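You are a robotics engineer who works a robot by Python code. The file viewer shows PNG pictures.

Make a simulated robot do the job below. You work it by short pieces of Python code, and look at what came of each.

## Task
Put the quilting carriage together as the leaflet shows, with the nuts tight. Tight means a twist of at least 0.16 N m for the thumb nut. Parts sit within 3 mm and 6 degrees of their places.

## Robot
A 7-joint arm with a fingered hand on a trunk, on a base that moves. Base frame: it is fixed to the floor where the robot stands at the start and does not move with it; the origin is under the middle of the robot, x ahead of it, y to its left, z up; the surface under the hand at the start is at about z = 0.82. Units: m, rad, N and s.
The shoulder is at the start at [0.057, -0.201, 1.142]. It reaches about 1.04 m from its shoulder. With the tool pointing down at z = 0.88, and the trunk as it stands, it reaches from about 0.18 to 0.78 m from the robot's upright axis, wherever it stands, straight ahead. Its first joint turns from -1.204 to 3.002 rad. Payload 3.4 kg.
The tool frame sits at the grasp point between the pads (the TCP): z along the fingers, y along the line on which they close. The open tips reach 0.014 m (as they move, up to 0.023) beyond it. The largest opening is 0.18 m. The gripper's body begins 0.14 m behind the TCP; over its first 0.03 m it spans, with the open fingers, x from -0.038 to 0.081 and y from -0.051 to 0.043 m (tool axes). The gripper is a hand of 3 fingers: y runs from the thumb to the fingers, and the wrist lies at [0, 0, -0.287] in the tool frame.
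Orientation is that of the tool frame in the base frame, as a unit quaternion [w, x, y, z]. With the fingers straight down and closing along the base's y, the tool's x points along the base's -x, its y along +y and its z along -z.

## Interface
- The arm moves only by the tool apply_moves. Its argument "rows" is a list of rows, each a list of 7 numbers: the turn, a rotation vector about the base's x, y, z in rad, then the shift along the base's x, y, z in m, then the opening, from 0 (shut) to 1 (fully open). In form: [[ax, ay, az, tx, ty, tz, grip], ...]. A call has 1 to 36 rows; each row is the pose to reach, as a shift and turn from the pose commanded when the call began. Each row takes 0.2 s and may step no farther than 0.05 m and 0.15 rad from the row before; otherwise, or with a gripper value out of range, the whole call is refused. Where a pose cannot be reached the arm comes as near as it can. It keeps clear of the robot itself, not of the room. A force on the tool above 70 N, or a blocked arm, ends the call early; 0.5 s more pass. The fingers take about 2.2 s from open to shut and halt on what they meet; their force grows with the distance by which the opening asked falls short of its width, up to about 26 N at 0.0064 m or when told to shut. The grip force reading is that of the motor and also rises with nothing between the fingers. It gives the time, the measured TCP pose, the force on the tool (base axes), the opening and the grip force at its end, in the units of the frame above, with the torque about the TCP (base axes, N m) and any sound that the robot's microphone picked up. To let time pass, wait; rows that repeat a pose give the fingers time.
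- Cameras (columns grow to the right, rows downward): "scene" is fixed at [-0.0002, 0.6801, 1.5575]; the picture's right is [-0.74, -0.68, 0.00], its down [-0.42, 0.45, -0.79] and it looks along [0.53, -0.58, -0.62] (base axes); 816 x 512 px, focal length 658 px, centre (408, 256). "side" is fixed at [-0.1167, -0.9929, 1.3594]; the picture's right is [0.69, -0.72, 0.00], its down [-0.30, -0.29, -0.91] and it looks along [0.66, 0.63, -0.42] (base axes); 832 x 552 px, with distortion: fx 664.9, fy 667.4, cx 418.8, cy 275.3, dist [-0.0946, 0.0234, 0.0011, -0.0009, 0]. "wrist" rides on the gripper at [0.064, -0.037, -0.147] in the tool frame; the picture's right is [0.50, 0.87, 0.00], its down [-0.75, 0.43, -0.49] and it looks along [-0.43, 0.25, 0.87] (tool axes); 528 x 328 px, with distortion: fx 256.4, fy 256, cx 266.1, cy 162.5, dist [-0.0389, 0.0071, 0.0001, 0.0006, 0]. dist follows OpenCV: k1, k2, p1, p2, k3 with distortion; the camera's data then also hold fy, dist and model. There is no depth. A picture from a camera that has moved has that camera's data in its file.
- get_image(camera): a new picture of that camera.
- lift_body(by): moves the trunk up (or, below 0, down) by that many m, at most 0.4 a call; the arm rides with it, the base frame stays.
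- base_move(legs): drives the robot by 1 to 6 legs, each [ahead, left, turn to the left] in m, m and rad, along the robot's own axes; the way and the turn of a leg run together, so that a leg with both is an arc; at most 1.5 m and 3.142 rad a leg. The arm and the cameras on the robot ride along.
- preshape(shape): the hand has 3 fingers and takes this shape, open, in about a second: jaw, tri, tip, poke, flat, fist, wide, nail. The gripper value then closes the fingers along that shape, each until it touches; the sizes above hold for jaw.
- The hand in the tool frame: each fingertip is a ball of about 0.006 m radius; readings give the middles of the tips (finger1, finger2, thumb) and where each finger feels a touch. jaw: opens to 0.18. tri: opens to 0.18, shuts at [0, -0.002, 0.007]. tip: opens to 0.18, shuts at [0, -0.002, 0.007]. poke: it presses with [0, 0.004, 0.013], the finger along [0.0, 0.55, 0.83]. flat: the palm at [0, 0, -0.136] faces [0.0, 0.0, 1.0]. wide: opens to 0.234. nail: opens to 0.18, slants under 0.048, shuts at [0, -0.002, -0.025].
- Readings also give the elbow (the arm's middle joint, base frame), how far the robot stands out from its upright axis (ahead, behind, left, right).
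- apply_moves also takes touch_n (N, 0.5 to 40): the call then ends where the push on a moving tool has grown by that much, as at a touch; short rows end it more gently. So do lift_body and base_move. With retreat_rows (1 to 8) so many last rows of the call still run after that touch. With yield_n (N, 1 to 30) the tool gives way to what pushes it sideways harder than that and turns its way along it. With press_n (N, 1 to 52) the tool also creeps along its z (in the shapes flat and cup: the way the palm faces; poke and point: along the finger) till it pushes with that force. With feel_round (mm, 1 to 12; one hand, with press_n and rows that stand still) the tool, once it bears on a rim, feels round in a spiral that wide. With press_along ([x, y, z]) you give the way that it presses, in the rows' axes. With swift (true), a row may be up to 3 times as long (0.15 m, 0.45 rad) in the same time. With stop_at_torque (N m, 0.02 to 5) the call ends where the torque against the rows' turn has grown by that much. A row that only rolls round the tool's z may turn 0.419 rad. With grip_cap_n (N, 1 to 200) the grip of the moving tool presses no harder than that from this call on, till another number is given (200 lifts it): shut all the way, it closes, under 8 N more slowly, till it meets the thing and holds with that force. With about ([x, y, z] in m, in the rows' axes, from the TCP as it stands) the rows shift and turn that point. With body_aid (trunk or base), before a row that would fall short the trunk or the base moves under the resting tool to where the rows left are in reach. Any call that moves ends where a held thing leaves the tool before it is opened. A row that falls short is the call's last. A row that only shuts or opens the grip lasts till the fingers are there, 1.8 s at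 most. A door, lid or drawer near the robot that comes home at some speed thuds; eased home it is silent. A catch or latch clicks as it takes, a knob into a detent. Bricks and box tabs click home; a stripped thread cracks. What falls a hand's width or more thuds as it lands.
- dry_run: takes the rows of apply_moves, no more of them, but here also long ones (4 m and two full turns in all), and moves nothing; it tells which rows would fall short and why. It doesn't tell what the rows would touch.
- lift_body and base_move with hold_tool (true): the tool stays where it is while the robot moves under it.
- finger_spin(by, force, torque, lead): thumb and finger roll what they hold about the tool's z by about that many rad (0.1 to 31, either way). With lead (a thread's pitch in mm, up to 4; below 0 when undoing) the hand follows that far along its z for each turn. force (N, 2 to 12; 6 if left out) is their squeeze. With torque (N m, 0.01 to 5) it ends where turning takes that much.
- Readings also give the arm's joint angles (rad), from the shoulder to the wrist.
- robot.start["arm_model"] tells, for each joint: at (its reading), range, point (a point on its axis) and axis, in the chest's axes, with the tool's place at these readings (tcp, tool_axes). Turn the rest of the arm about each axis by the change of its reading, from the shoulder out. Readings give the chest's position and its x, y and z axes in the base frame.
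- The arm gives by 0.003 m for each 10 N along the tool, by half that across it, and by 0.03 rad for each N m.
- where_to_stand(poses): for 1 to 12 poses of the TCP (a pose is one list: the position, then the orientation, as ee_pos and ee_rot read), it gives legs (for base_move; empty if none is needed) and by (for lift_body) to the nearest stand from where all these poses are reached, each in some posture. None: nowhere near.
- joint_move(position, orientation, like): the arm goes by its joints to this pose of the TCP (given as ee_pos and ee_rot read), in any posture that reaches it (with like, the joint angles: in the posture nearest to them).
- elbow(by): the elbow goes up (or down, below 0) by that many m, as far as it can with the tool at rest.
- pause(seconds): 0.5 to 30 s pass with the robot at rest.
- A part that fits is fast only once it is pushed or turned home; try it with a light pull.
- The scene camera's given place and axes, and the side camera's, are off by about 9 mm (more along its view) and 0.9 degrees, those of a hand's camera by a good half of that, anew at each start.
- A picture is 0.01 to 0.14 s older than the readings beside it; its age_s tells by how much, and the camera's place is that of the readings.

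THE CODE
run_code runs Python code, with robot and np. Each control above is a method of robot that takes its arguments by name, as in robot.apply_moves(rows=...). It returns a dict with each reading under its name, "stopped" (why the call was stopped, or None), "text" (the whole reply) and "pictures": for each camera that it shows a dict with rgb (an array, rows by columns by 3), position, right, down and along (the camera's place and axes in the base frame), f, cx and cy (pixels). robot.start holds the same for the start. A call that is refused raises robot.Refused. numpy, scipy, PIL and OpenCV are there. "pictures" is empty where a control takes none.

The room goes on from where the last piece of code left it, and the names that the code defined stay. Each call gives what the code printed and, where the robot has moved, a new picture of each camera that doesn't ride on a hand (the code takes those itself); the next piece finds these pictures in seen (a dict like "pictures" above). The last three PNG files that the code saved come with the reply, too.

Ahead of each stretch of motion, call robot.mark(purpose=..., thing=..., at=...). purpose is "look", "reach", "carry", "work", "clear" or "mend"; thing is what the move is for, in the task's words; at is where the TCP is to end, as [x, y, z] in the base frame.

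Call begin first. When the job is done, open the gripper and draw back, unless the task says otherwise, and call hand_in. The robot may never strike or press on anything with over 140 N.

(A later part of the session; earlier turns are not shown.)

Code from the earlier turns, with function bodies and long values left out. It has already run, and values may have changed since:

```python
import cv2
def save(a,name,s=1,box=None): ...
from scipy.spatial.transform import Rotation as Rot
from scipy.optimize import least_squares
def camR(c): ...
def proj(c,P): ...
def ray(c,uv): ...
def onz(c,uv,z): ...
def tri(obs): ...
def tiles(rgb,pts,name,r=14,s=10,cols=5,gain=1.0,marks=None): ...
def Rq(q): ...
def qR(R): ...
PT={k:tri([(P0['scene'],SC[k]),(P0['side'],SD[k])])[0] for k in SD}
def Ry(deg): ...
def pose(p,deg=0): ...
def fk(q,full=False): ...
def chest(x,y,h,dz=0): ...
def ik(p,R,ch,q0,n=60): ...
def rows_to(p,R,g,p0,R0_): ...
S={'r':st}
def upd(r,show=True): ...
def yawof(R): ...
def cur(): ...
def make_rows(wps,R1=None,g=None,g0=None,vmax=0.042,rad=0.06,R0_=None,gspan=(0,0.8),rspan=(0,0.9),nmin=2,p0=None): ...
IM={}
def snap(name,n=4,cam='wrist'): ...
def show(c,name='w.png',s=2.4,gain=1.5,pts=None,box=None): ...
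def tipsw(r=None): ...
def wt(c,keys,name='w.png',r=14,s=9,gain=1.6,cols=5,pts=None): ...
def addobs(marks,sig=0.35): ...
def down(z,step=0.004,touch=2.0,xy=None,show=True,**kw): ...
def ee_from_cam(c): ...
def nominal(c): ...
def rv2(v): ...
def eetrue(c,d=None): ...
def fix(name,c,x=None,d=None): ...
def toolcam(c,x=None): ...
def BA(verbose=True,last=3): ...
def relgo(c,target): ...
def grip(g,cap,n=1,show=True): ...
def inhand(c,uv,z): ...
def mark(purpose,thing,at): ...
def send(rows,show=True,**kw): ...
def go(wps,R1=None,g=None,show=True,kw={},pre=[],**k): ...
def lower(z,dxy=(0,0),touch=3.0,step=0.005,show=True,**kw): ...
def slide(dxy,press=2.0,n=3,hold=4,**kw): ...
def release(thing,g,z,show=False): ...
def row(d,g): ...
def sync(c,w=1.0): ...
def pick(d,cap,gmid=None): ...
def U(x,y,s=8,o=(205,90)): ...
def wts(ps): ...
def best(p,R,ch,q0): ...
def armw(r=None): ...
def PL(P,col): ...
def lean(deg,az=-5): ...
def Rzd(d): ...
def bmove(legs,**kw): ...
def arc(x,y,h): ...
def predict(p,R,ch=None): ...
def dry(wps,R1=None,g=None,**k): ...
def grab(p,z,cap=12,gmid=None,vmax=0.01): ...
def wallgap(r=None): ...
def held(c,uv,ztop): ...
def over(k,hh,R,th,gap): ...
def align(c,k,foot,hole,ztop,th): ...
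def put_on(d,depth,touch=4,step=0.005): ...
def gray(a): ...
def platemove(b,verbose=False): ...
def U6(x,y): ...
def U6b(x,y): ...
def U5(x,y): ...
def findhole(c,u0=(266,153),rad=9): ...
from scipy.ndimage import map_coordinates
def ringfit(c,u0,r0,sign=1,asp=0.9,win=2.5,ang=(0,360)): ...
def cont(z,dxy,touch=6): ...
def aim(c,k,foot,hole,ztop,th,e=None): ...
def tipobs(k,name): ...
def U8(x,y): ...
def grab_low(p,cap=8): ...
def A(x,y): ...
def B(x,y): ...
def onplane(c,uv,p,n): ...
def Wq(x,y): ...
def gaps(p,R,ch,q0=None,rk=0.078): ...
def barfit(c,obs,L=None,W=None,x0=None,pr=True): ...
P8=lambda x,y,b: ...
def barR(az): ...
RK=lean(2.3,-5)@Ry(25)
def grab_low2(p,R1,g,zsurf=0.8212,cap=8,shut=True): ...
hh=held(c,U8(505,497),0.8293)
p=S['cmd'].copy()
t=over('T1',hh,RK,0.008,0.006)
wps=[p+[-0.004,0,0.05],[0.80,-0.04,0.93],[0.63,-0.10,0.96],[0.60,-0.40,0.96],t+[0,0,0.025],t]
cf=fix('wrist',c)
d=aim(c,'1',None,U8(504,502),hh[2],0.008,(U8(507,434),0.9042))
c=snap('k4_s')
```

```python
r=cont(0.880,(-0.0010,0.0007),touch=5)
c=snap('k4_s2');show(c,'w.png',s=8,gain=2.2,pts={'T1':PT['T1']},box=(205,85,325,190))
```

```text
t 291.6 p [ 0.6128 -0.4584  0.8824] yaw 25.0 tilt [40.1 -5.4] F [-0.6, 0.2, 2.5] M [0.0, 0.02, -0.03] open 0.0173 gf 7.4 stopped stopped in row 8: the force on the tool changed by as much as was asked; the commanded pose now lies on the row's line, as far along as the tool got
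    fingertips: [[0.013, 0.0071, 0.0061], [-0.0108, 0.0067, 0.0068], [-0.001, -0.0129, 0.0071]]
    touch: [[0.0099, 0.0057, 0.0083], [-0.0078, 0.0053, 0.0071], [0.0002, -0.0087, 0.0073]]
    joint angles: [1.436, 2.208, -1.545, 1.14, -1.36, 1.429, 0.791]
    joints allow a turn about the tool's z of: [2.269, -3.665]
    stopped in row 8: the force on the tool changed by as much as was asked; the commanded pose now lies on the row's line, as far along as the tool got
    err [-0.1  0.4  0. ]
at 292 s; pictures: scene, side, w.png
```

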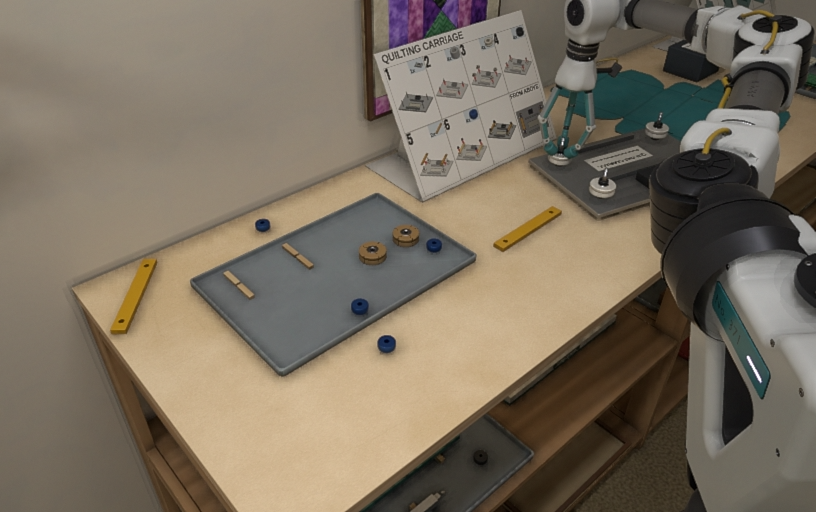

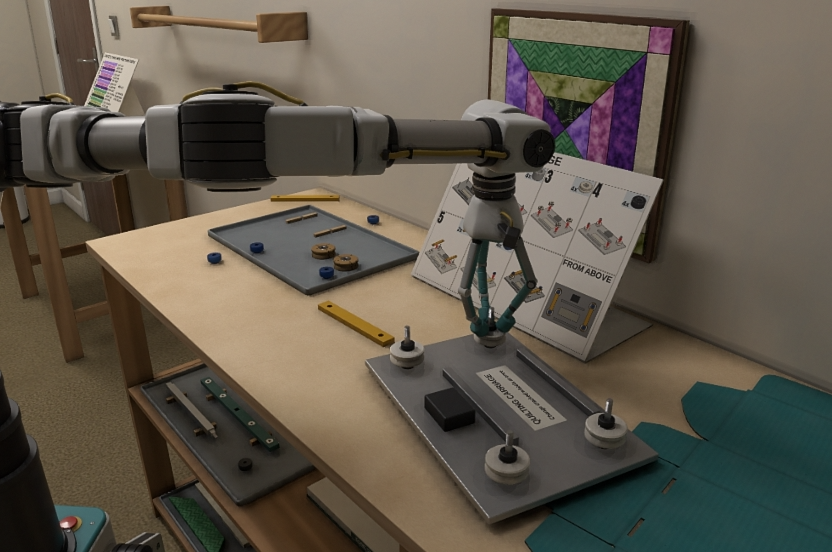

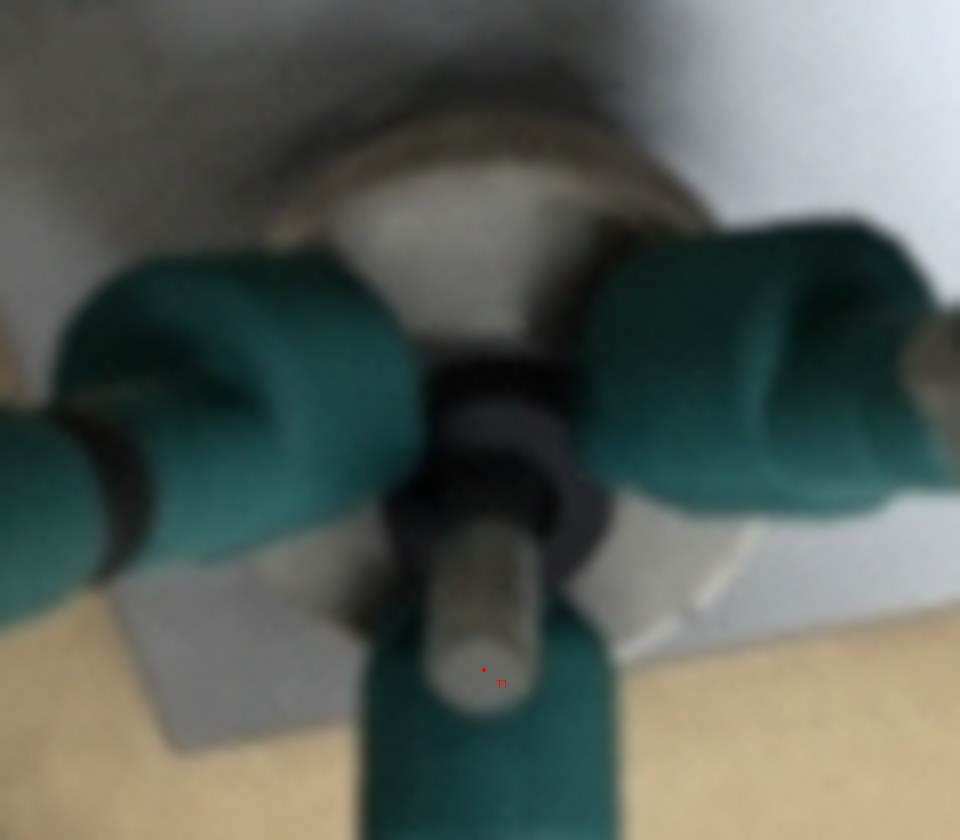

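```python
c0=IM['y1_left'];cf=fix('wrist',c0)
A=onz(cf,(574/2.4,79/2.4),0.8312);B=onz(cf,(717/2.4,452/2.4),0.8312);print(A,B,np.linalg.norm(A-B))
PT['Y1a'],PT['Y1b']=A,B
azb=np.degrees(np.arctan2(*(B-A)[1::-1]));print(azb)
RB=Ry(azb);Cb=(A+B)/2
t=Cb-RB@[0,-0.006,0];t[2]=0.868
print(t,predict(t,RB))
release('black spacer',0.22,0.93,show=True)
c=snap('k4_done');show(c,'w1.png',s=4,gain=2,pts={'T1':PT['T1']},box=(165,30,365,190))
mark('reach','yellow bar',[t[0],t[1],0.835])
wps=[[0.56,-0.30,0.94],t+[0,0,0.03],t]
dry(wps,RB,0.27)
r=go(wps,RB,0.27,rad=0.06)
c=snap('y1_h2');sync(c,0.7);show(c,'w.png',s=2.4,pts={'a':A,'b':B})
```

```text
[ 0.52802654 -0.30350986  0.8312    ] [ 0.53591438 -0.16487512  0.8312    ] 0.1388589505496199
86.74357784822537
[ 0.52598015 -0.23385166  0.868     ] (array([ 1.31,  2.34, -1.49,  1.92, -1.39,  1.31,  0.36]), np.float64(0.0), array([ 0.21, -0.37,  1.24]), (0.3405, array([ 0.559, -0.339,  1.155])))
t 293.7 p [ 0.6123 -0.4599  0.9305] yaw 25.0 tilt [42.1 -5. ] F [0.2, -0.4, 0.0] M [-0.02, 0.02, 0.0] open 0.0407 gf 0.0 stopped None
    fingertips: [[0.0234, 0.0133, 0.0069], [-0.0223, 0.0128, 0.0076], [-0.0006, -0.0263, 0.007]]
    joint angles: [1.356, 2.222, -1.426, 1.126, -1.337, 1.501, 0.782]
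    joints allow a turn about the tool's z of: [2.269, -3.665]
    err [-0.6 -1.1  0.5]
12 every row is in reach
t 296.7 p [ 0.5259 -0.2344  0.8682] yaw 86.8 tilt [7.1 1.2] F [-0.9, 0.1, 0.7] M [0.01, 0.01, 0.03] open 0.0478 gf 0.1 stopped None
    fingertips: [[0.0255, 0.0152, 0.0074], [-0.0257, 0.0157, 0.0067], [0.001, -0.0304, 0.0064]]
    joint angles: [1.452, 2.347, -1.506, 1.934, -1.461, 1.41, 0.372]
    joints allow a turn about the tool's z of: [2.618, -3.316]
    err [-0.1 -0.5  0.2]
at 297 s; pictures: scene, side, w1.png, w.png
```

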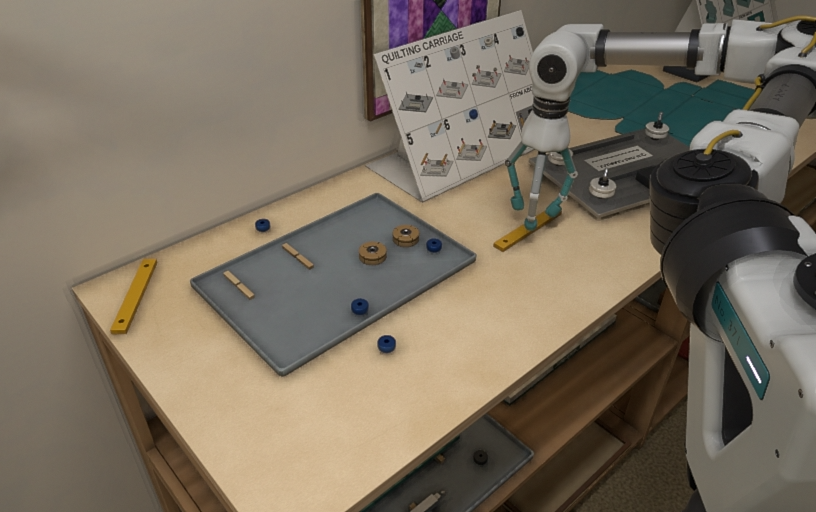

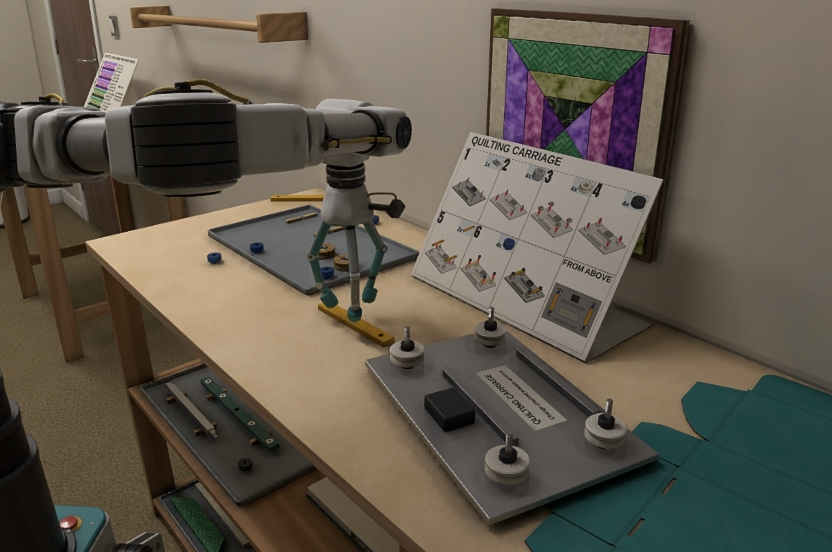

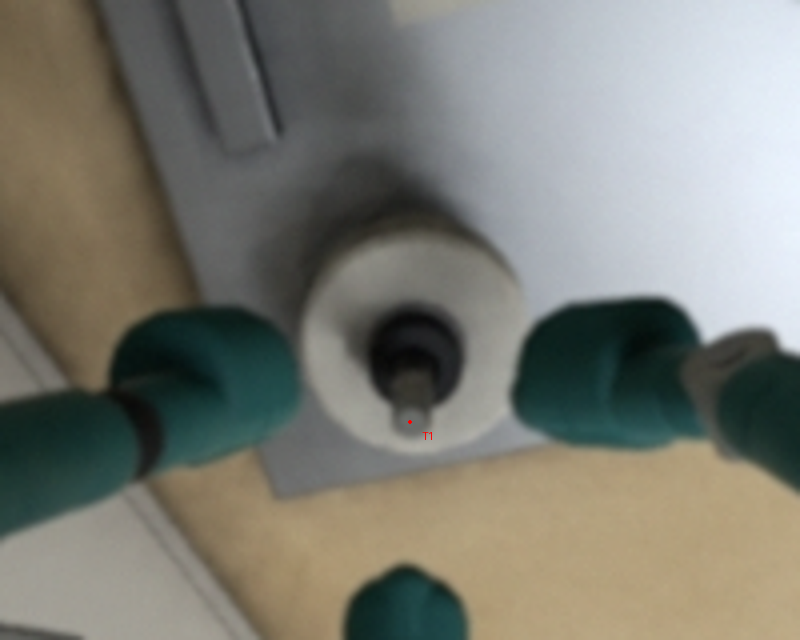

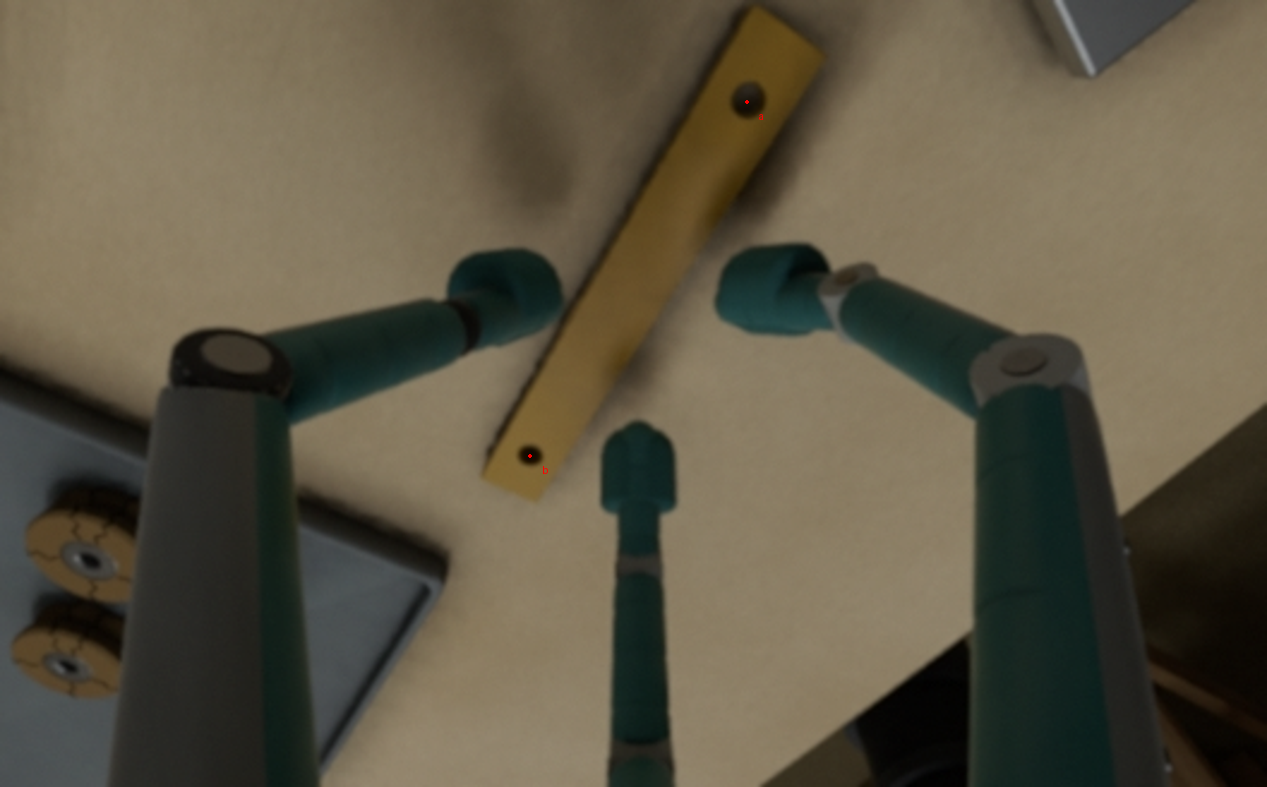

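```python
def holefit(c,u0,r0,asp=1.0):
    # dark blob centre by ellipse fit on the yellow/dark edge
    a=c['rgb'].astype(np.float32);g=cv2.GaussianBlur(a[...,0]-a[...,2],(0,0),0.4);u=np.array(u0,float);th=np.radians(np.arange(0,360,7.5))
    for it in range(3):
        rs=np.arange(r0*0.45,r0*1.6,0.05);X=u[0]+np.cos(th)[:,None]*rs;Y=u[1]+asp*np.sin(th)[:,None]*rs
        v=map_coordinates(g,[Y-0.5,X-0.5],order=3);gr=np.gradient(v,axis=1);j=gr.argmax(1)
        P=np.c_[X[np.arange(len(th)),j],Y[np.arange(len(th)),j]].astype(np.float32)
        e=cv2.fitEllipse(P);u=np.array(e[0])
    return u,np.round(e[1],2),P
for nm,ua,ub,ra,rb in[('y1_left',(574/2.4,79/2.4),(717/2.4,452/2.4),6.8,4.7),('y1_h2',(748/2.4,100/2.4),(530/2.4,456/2.4),7.3,4.7)]:
    cc=IM[nm];cf=fix('wrist',cc);fa=holefit(cc,ua,ra);fb=holefit(cc,ub,rb,0.85);print(nm,fa[:2],fb[:2])
    for z in(0.8292,0.8302,0.8312):
        A=onz(cf,fa[0],z);B=onz(cf,fb[0],z);Pa=onz(cf,fa[2],z);print(z,A.round(4),B.round(4),round(np.linalg.norm(A-B),4),'hole d',round(2000*np.linalg.norm(Pa-A,axis=1).mean(),2))
print(np.linalg.norm(PT['T1']-PT['T2']),np.linalg.norm(PT['T3']-PT['T4']))
show(seen['side']|{'cam':'side'},'s1.png',s=10,gain=1.3,pts={},box=(305,290,405,360))
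```

```text
y1_left (array([239.12480164,  33.17610931]), array([11.97, 13.61])) (array([298.92959595, 187.94993591]), array([6.52, 8.67]))
0.8292 [ 0.5282 -0.3035  0.8292] [ 0.5357 -0.164   0.8292] 0.1397 hole d 8.84
0.8302 [ 0.5281 -0.3034  0.8302] [ 0.5357 -0.1646  0.8302] 0.1391 hole d 8.8
0.8312 [ 0.5281 -0.3034  0.8312] [ 0.5356 -0.1652  0.8312] 0.1384 hole d 8.76
y1_h2 (array([311.81088257,  41.69566727]), array([13.14, 14.8 ])) (array([221.45101929, 189.63194275]), array([6.02, 7.69]))
0.8292 [ 0.5275 -0.3041  0.8292] [ 0.5352 -0.1641  0.8292] 0.1401 hole d 8.9
0.8302 [ 0.5277 -0.3041  0.8302] [ 0.5354 -0.1649  0.8302] 0.1394 hole d 8.85
0.8312 [ 0.5279 -0.3041  0.8312] [ 0.5355 -0.1656  0.8312] 0.1386 hole d 8.8
0.14057582728632584 0.1406906607228586
at 297 s; pictures: s1.png
```

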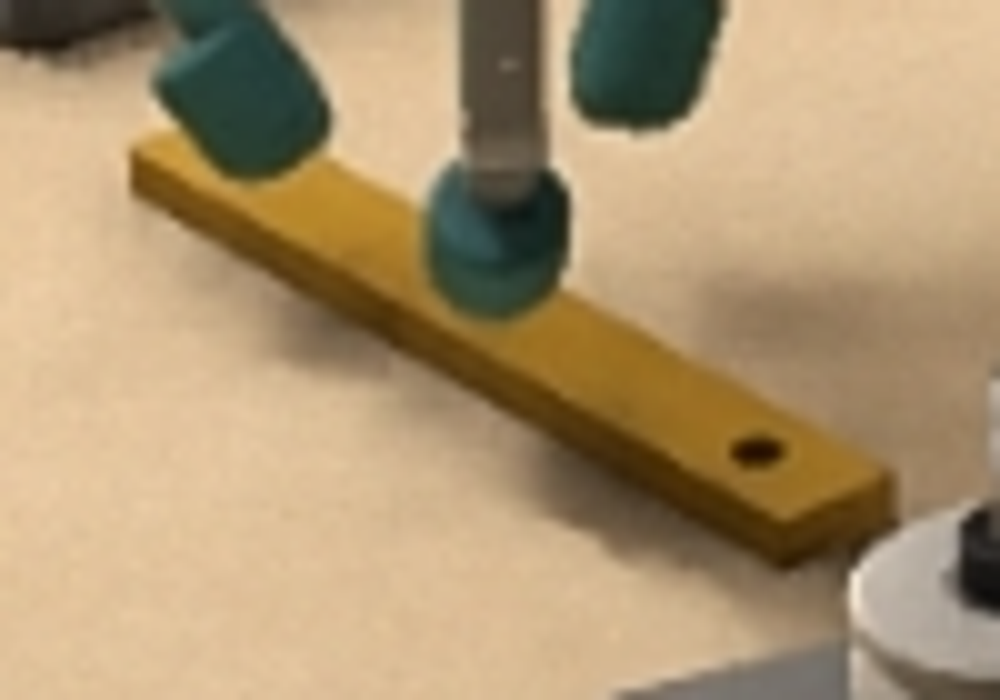

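```python
A=np.array([0.5277,-0.3039,0.8292]);B=np.array([0.5354,-0.1641,0.8292]);Cb=(A+B)/2
azb=np.degrees(np.arctan2(*(B-A)[1::-1]));RB=Ry(azb);print(azb)
t=Cb-RB@[0,-0.0065,0]
ok=grab_low2(t,RB,0.26,shut=False)
if ok:
    r=send([row([0,0,0],0.15)]*3,grip_cap_n=10)
c=snap('y1_g3');show(c,'w.png',s=2.4,pts={'a':A,'b':B})
```

```text
86.84740926456413
t 299.5 p [ 0.5248 -0.2324  0.835 ] yaw 86.8 tilt [7.1 1.2] F [0.2, -0.5, 1.2] M [-0.03, 0.0, 0.03] open 0.0478 gf 0.0 stopped stopped in row 11: the force on the tool changed by as much as was asked; the commanded pose now lies on the row's line, as far along as the tool got
    fingertips: [[0.0255, 0.0152, 0.0074], [-0.0257, 0.0157, 0.0067], [0.001, -0.0304, 0.0064]]
    touch: [[0.0254, 0.0161, 0.0136], -, -]
    joint angles: [1.452, 2.334, -1.595, 1.937, -1.496, 1.33, 0.386]
    joints allow a turn about the tool's z of: [2.618, -3.316]
    stopped in row 11: the force on the tool changed by as much as was asked; the commanded pose now lies on the row's line, as far along as the tool got
    err [-0.3  1.2  0. ]
t 300.7 p [ 0.5246 -0.2328  0.8351] yaw 86.8 tilt [7.1 1.2] F [0.3, 0.6, -0.6] M [0.01, 0.0, -0.03] open 0.0307 gf 9.9 stopped None
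    mean force: [0.16, 0.21, 0.2]
    fingertips: [[0.0082, 0.0098, 0.0036], [-0.0095, 0.0107, 0.0037], [-0.0005, -0.0225, 0.007]]
    touch: [[0.008, 0.005, 0.0038], [-0.009, 0.0065, 0.0034], [0.0001, -0.0187, 0.0063]]
    joint angles: [1.454, 2.337, -1.595, 1.939, -1.496, 1.328, 0.382]
    joints allow a turn about the tool's z of: [2.618, -3.316]
    err [-0.5  0.8  0.1]
at 301 s; pictures: scene, side, w.png
```

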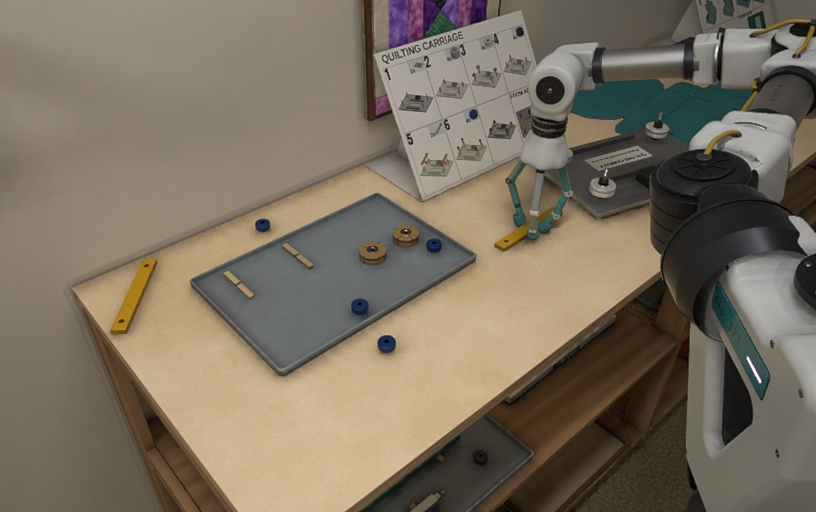

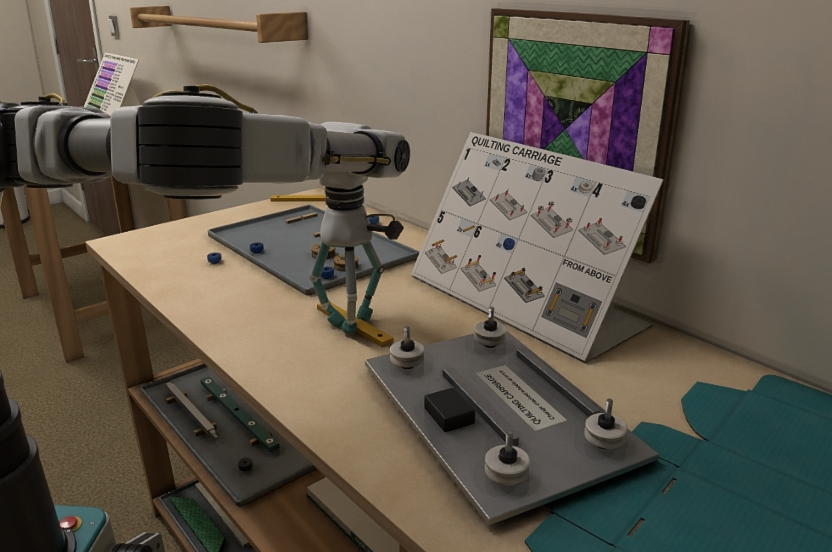

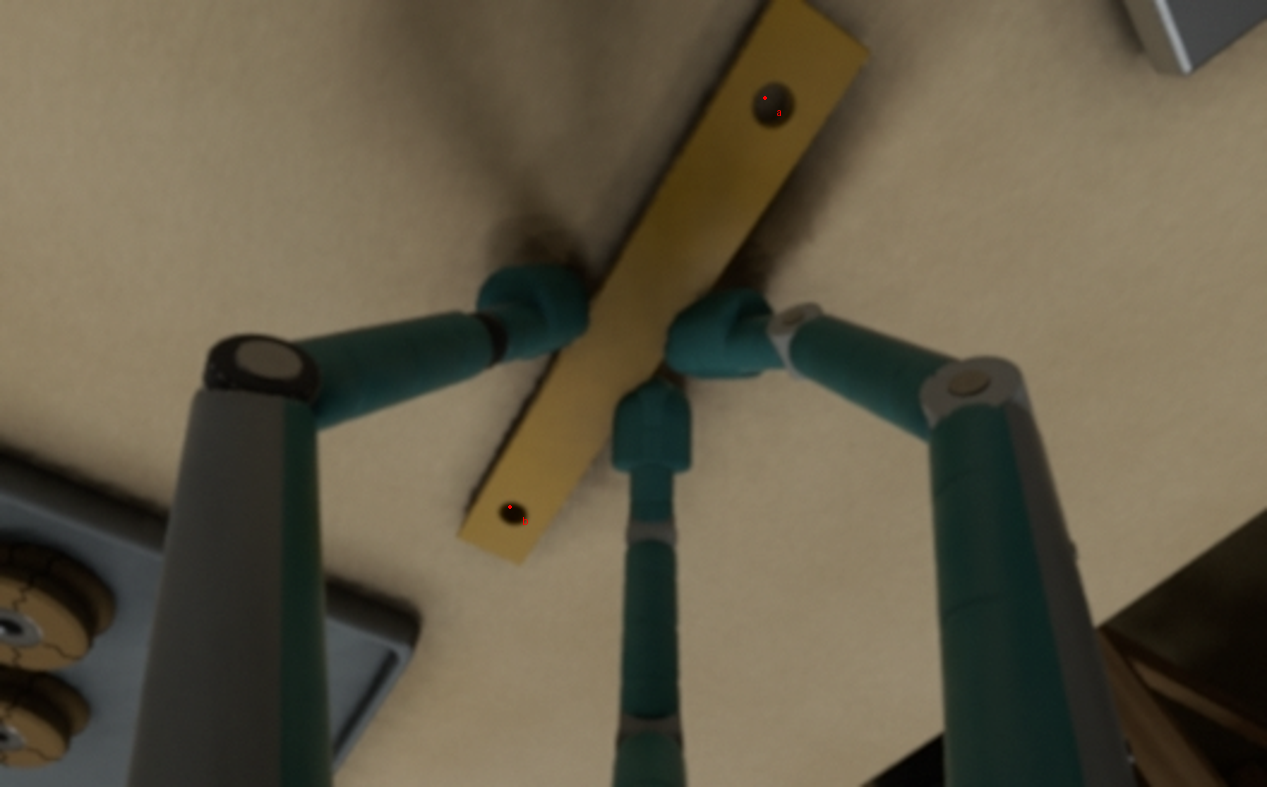

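```python
def edgepts(c,p0,p1,n=8,win=3.0):
    """sub-pixel yellow edge points between two rough pixel points (strongest change of yellowness or brightness)"""
    a=c['rgb'].astype(np.float32);g=cv2.GaussianBlur(a[...,0]-a[...,2],(0,0),0.5);p0=np.array(p0,float);p1=np.array(p1,float);t=(p1-p0)/np.linalg.norm(p1-p0);nn=np.array([-t[1],t[0]]);o=[]
    for f in np.linspace(0,1,n):
        s=np.arange(-win,win,0.05);P=(p0+(p1-p0)*f)[None]+s[:,None]*nn;v=0
        for k in(-1,0,1): v=v+map_coordinates(g,[P[:,1]+k*t[1]-0.5,P[:,0]+k*t[0]-0.5],order=3)
        o.append(P[np.abs(np.gradient(v)).argmax()])
    return np.array(o)
show(c,'w1.png',s=8,gain=2.2,pts={},box=(250,0,370,130))
show(c,'w2.png',s=8,gain=1.8,pts={},box=(180,150,290,250))
print(holefit(c,(773/2.4,105/2.4),9.2)[:2],holefit(c,(513/2.4,513/2.4),5.5,0.85)[:2])
```

```text
(array([322.37017822,  43.65245819]), array([16.86, 18.02])) (array([213.94122314, 214.0997467 ]), array([6.69, 8.95]))
at 301 s; pictures: w1.png, w2.png
```

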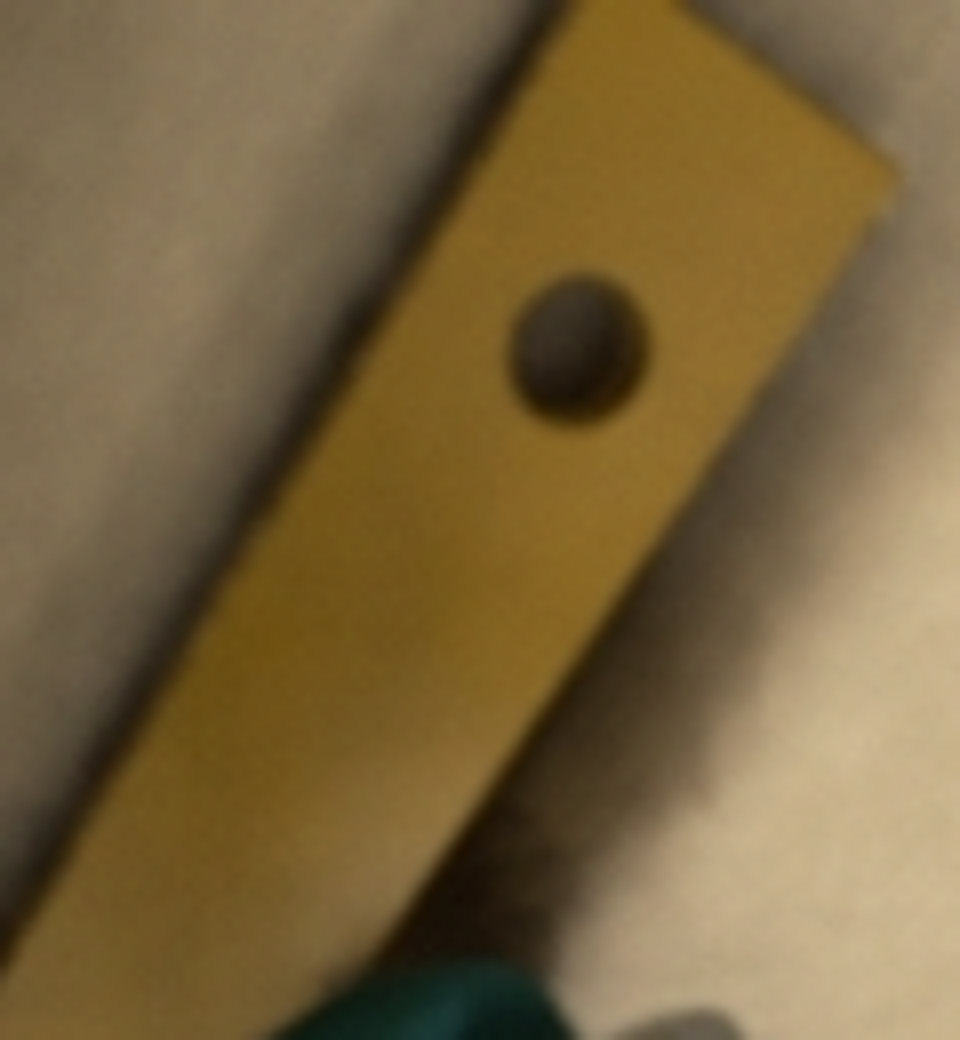

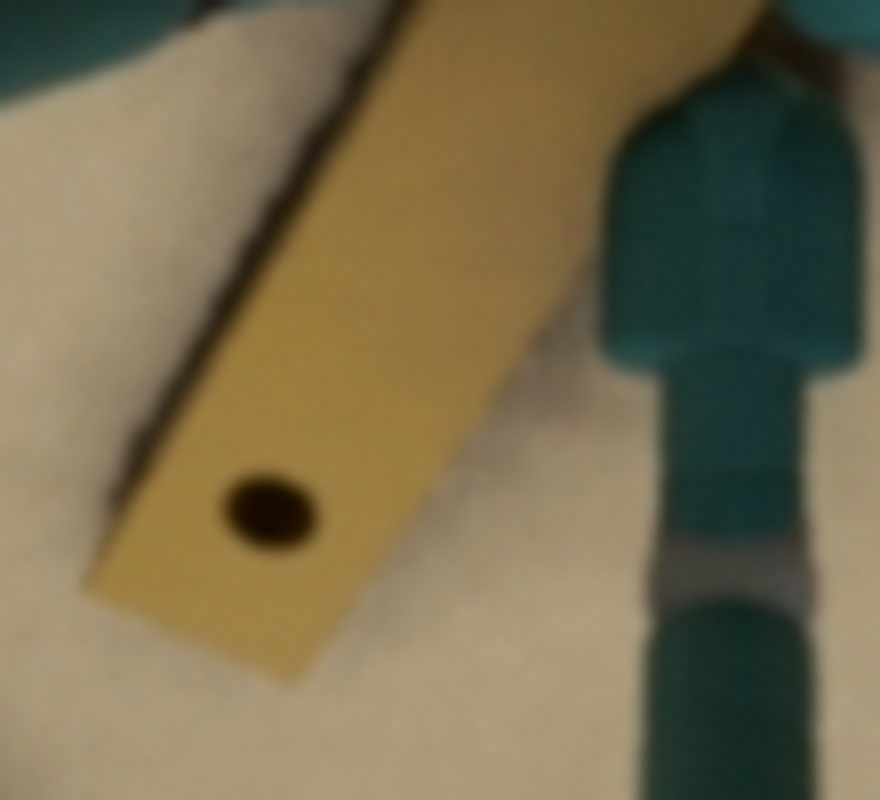

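```python
b1=(250,0);b2=(180,150)
obs={'A':(322.4,43.7),'B':P8(271,511,b2),'Ar':P8(902,172,b1),'Bl':P8(86,590,b2),'Br':P8(294,690,b2)}
for i,p in enumerate(edgepts(c,P8(570,10,b1),P8(10,960,b1),4)): obs['el%d'%i]=p
for i,p in enumerate(edgepts(c,P8(400,30,b2),P8(130,510,b2),3)): obs['el1%d'%i]=p
for i,p in enumerate(edgepts(c,P8(850,250,b1),P8(400,920,b1),4)): obs['er%d'%i]=p
for i,p in enumerate(edgepts(c,P8(570,290,b2),P8(330,640,b2),3)): obs['er1%d'%i]=p
C,Rbar,m=barfit(c,obs,L=0.18,W=0.024,x0=[0,-0.006,0.005,0,0,1.05,0.18,0.024])
print('tips in bar frame',((np.array(S['r']['fingertips'])-C)@Rbar*1000).round(1))
pe,Re=eetrue(c);print({k:(pe+Re@v).round(4).tolist() for k,v in m.items()})
```

```text
C [ 0.9 -5.8  4.4] a [1.     0.0042 0.0019] down [-0.0023  0.0903  0.9959] L,W [179.9  24.2] res [-1.5 -0.1 -0.6 -0.6  1.8 -0.1 -2.1 -0.9  0.1  0.1  0.3 -0.8 -0.2 -1.5 -2.  -0.8  0.1 -0.3  0.8 -0.4  2.5  0.4 -1.  -1.2 -0.7  1. ] sd [ 0.1  0.1  0.5 23.2 12.7  1.5  0.2  0.1]
tips in bar frame [[  7.4  15.6   0.6]
 [-10.3  16.5   0.9]
 [ -1.5 -16.9   1.1]]
{'A': [0.5257, -0.3035, 0.8305], 'B': [0.534, -0.1638, 0.831], 'Al': [0.5365, -0.3242, 0.8294], 'Ar': [0.5124, -0.3227, 0.8314], 'Bl': [0.5472, -0.1446, 0.83], 'Br': [0.5232, -0.1432, 0.832]}
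at 301 s; pictures: none, as the robot has not moved
```

```python
sync(c,0.5)
mark('carry','yellow bar',[0.5465,-0.434,0.89])
r=go([S['cmd']+[0,0,0.025]],vmax=0.01)
c=snap('y1_l3');show(c,'w.png',s=2.4,pts={})
```

```text
t 302.1 p [ 0.5251 -0.2311  0.8601] yaw 86.8 tilt [7.1 1.2] F [-0.4, -0.1, -2.0] M [-0.01, -0.01, 0.02] open 0.029 gf 9.7 stopped None
    fingertips: [[0.0082, 0.0098, 0.0036], [-0.0082, 0.0099, 0.0043], [-0.0005, -0.0225, 0.007]]
    touch: [[0.0076, 0.0047, 0.004], [-0.0077, 0.0051, 0.0051], [0.0004, -0.0188, 0.0072]]
    joint angles: [1.431, 2.351, -1.525, 1.944, -1.461, 1.374, 0.377]
    joints allow a turn about the tool's z of: [2.618, -3.316]
    err [0.5 1.9 0.1]
at 302 s; pictures: scene, side, w.png
```

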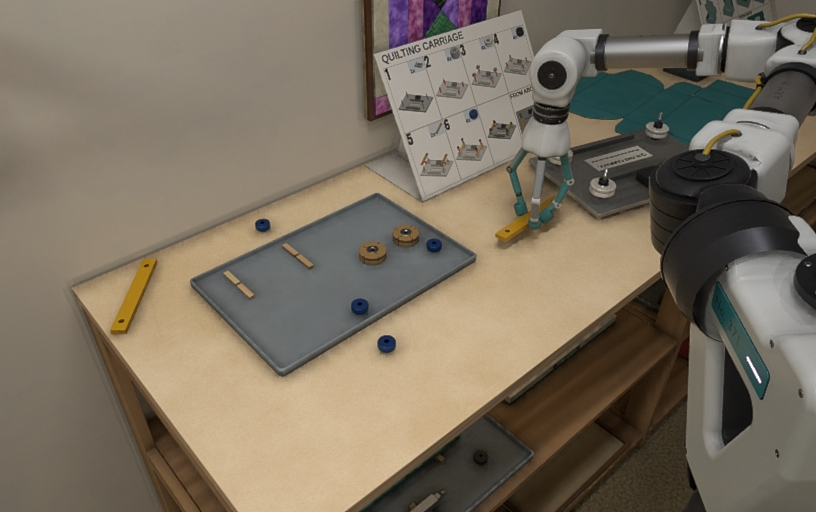

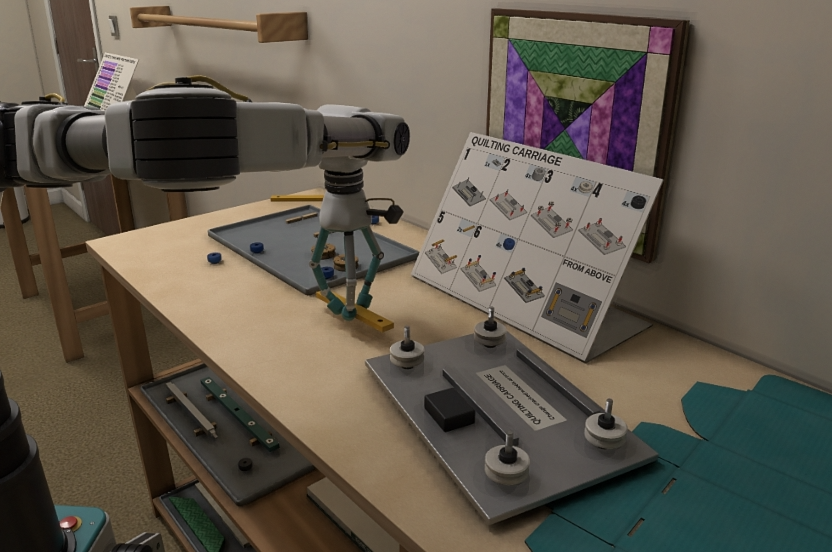

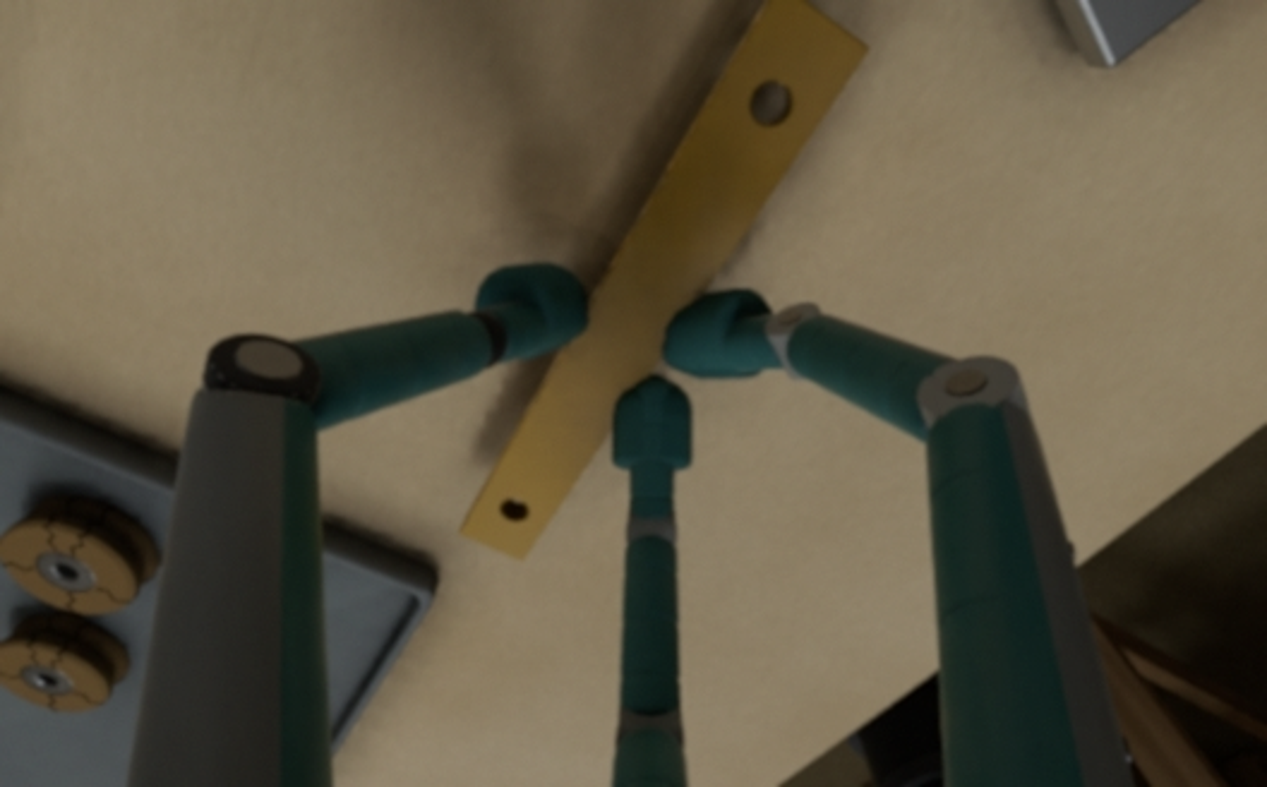

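```python
def barauto(c,C0,R0,pr=True,draw=None,skip=(-0.035,0.035),L=0.18,W=0.024,rh=0.0045):
    tc=toolcam(c);a_=c['rgb'].astype(np.float32);g=cv2.GaussianBlur(a_[...,0]-a_[...,2],(0,0),0.5);H,Wd=g.shape
    M=[];N=[];wt=[]
    for s in np.arange(-0.086,0.087,0.004):
        if skip[0]<s<skip[1]: continue
        for k in(-1,1): M.append([s,k*W/2,0]);N.append([0,k,0]);wt.append(1)
    for k in(-1,1):
        for s in np.arange(-0.009,0.0091,0.002): M.append([k*L/2,s,0]);N.append([k,0,0]);wt.append(1)
        for t in np.radians(np.arange(0,360,15)): M.append([k*0.07+rh*np.cos(t),rh*np.sin(t),0]);N.append([-np.cos(t),-np.sin(t),0]);wt.append(1)
    M=np.array(M,float);N=np.array(N,float);grp=np.array([0 if abs(m[1])>0.011 or abs(m[0])>0.089 else (1 if m[0]>0 else 2) for m in M]);C=C0.copy();R=R0.copy()
    for it,win in enumerate([5,3,2,1.5]):
        U=proj(tc,C+M@R.T);T=np.cross(N,[0,0,1]);U2=proj(tc,C+(M+1e-4*T)@R.T)-U;U2/=np.linalg.norm(U2,axis=1)[:,None];Nn=np.c_[-U2[:,1],U2[:,0]];U3=proj(tc,C+(M+1e-4*N)@R.T)-U;Nn*=np.sign((Nn*U3).sum(1))[:,None]
        s=np.arange(-win,win,0.05);X=U[:,0,None]+Nn[:,0,None]*s;Y=U[:,1,None]+Nn[:,1,None]*s
        v=map_coordinates(g,[Y-0.5,X-0.5],order=3,mode='nearest');gr=-np.gradient(v,axis=1)/0.05;j=gr.argmax(1)
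        ok=(j>0)&(j<len(s)-1)&(gr.max(1)>4)&(U[:,1]>3)&(U[:,1]<H-3);E=U+Nn*s[j][:,None]
        def res(x):
            e=((proj(tc,C+x[:3]+M@(rv2(x[3:6])@R).T)-E)*Nn).sum(1)+np.array([x[6],x[7],x[8]])[grp]
            return np.r_[e[ok]/0.15,x[6]/0.1,x[7]/0.5,x[8]/0.5]
        q=least_squares(res,np.zeros(9),x_scale=[1e-3]*3+[1e-2]*3+[0.1]*3,loss='cauchy',f_scale=1.5);C=C+q.x[:3];R=rv2(q.x[3:6])@R
    sd=np.sqrt(np.diag(np.linalg.inv(q.jac.T@q.jac)))
    if pr: print('C',(C*1000).round(2),'a',R[:,0].round(4),'down',R[:,2].round(4),'bias',q.x[6:].round(2),'n',ok.sum(),'med',np.median(np.abs(q.fun)).round(2),'sd',(sd[:6]*1000).round(1))
    return C,R
C0,R0=barauto(IM['y1_g3'],C,Rbar)
C,Rbar=barauto(c,C0,R0)
print('tips in bar frame',((np.array(S['r']['fingertips'])-C)@Rbar*1000).round(1))
az12=np.degrees(np.arctan2(*(PT['T1']-PT['T2'])[1::-1]));M12=(PT['T1']+PT['T2'])/2
Rt=barR(az12)@Rbar.T;t=M12+[0,0,0.008+0.008]-Rt@C;print(az12,yawof(Rt),Rt[:,2],t,predict(t,Rt))
wps=[S['cmd']+[0,0,0.085],t+[0,0,0.025],t];dry(wps,Rt,rad=0.05,rspan=(0.1,0.85),vmax=0.03)
```

```text
C [ 0.77 -6.07  3.35] a [ 0.9999  0.0024 -0.0105] down [0.0103 0.0702 0.9975] bias [0.08 0.   0.87] n 113 med 1.37 sd [ 0.   0.   0.2 12.6  2.6  0.8]
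C [ 0.79 -6.17  4.6 ] a [ 0.9998 -0.0032 -0.0211] down [0.0213 0.0758 0.9969] bias [-0.07  0.09  0.97] n 110 med 1.67 sd [ 0.   0.1  0.2 13.3  2.2  0.7]
tips in bar frame [[  7.4  16.    0.4]
 [ -9.   16.    0.7]
 [ -1.3 -16.5   1.1]]
-20.916777656824017 158.89940333926486 [ 0.00738086  0.07842384 -0.99689279] [ 0.54351021 -0.43972407  0.92421343] (array([ 1.32,  2.36, -1.52,  1.28, -1.19,  1.47, -1.57]), np.float64(0.0), array([ 0.2 , -0.37,  1.24]), (0.3272, array([ 0.502, -0.565,  1.202])))
16 every row is in reach
at 302 s; pictures: scene, side
```

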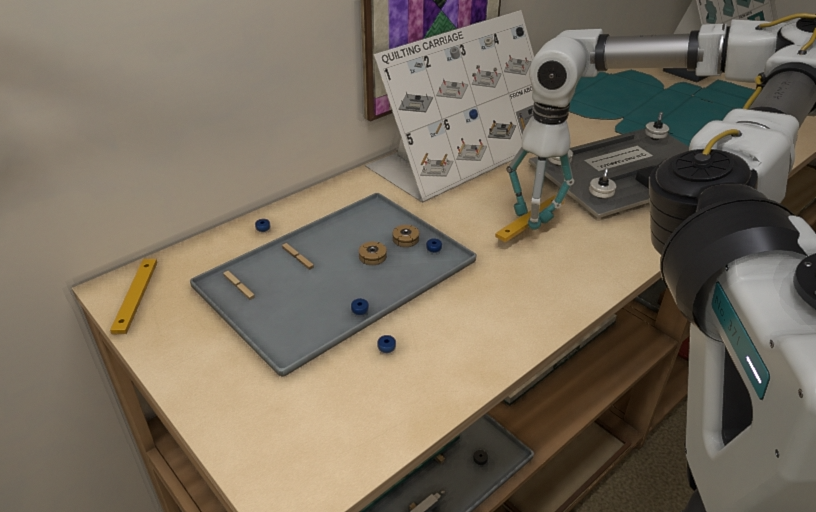

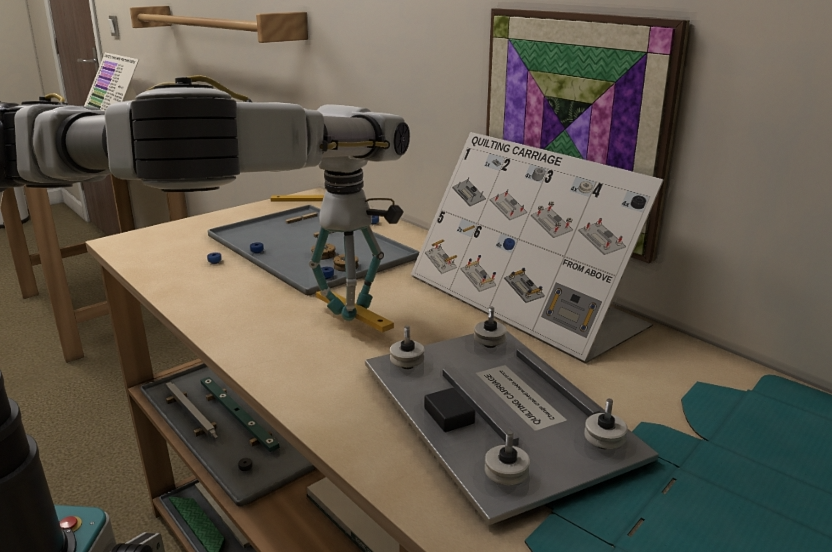

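```python
Rbar=rv2(np.array([0,-0.01,0]))@Rbar;print(Rbar[:,0])
Rt=barR(az12)@Rbar.T;t=M12+[0,0,0.008+0.008]-Rt@C
wps=[S['cmd']+[0,0,0.085],t+[0,0,0.025],t]
r=go(wps,Rt,rad=0.05,rspan=(0.1,0.85),vmax=0.03)
c=snap('y1_o');C,Rbar_=barauto(c,C,Rbar)
show(c,'w.png',s=2.4,pts={k:PT[k] for k in('T1','T2')})
show(c,'w1.png',s=10,gain=2,pts={k:PT[k] for k in('T1','T2')},box=(275,5,365,85))
show(c,'w2.png',s=10,gain=1.6,pts={k:PT[k] for k in('T1','T2')},box=(175,160,265,240))
```

```text
[ 0.99993322 -0.003199   -0.01110514]
t 305.5 p [ 0.543  -0.441   0.9242] yaw 159.0 tilt [16.5 78.2] F [0.4, -0.3, -1.3] M [-0.03, -0.03, -0.03] open 0.0295 gf 10.0 stopped None
    fingertips: [[0.0082, 0.0098, 0.0036], [-0.0082, 0.0099, 0.0043], [-0.0005, -0.0225, 0.007]]
    touch: [[0.0076, 0.0055, 0.0044], [-0.0084, 0.0041, 0.0042], [0.0001, -0.0189, 0.0069]]
    joint angles: [1.553, 2.367, -1.445, 1.295, -1.415, 1.632, -1.531]
    joints allow a turn about the tool's z of: [5.934, -1.396]
    err [-0.5 -1.3 -0. ]
C [ 0.56 -6.59  3.47] a [ 0.9994 -0.0041 -0.0336] down [0.0338 0.064  0.9974] bias [0.05 0.19 0.67] n 115 med 1.31 sd [ 0.1  0.   0.2 13.1  2.5  0.9]
at 306 s; pictures: scene, side, w.png, w1.png, w2.png
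```

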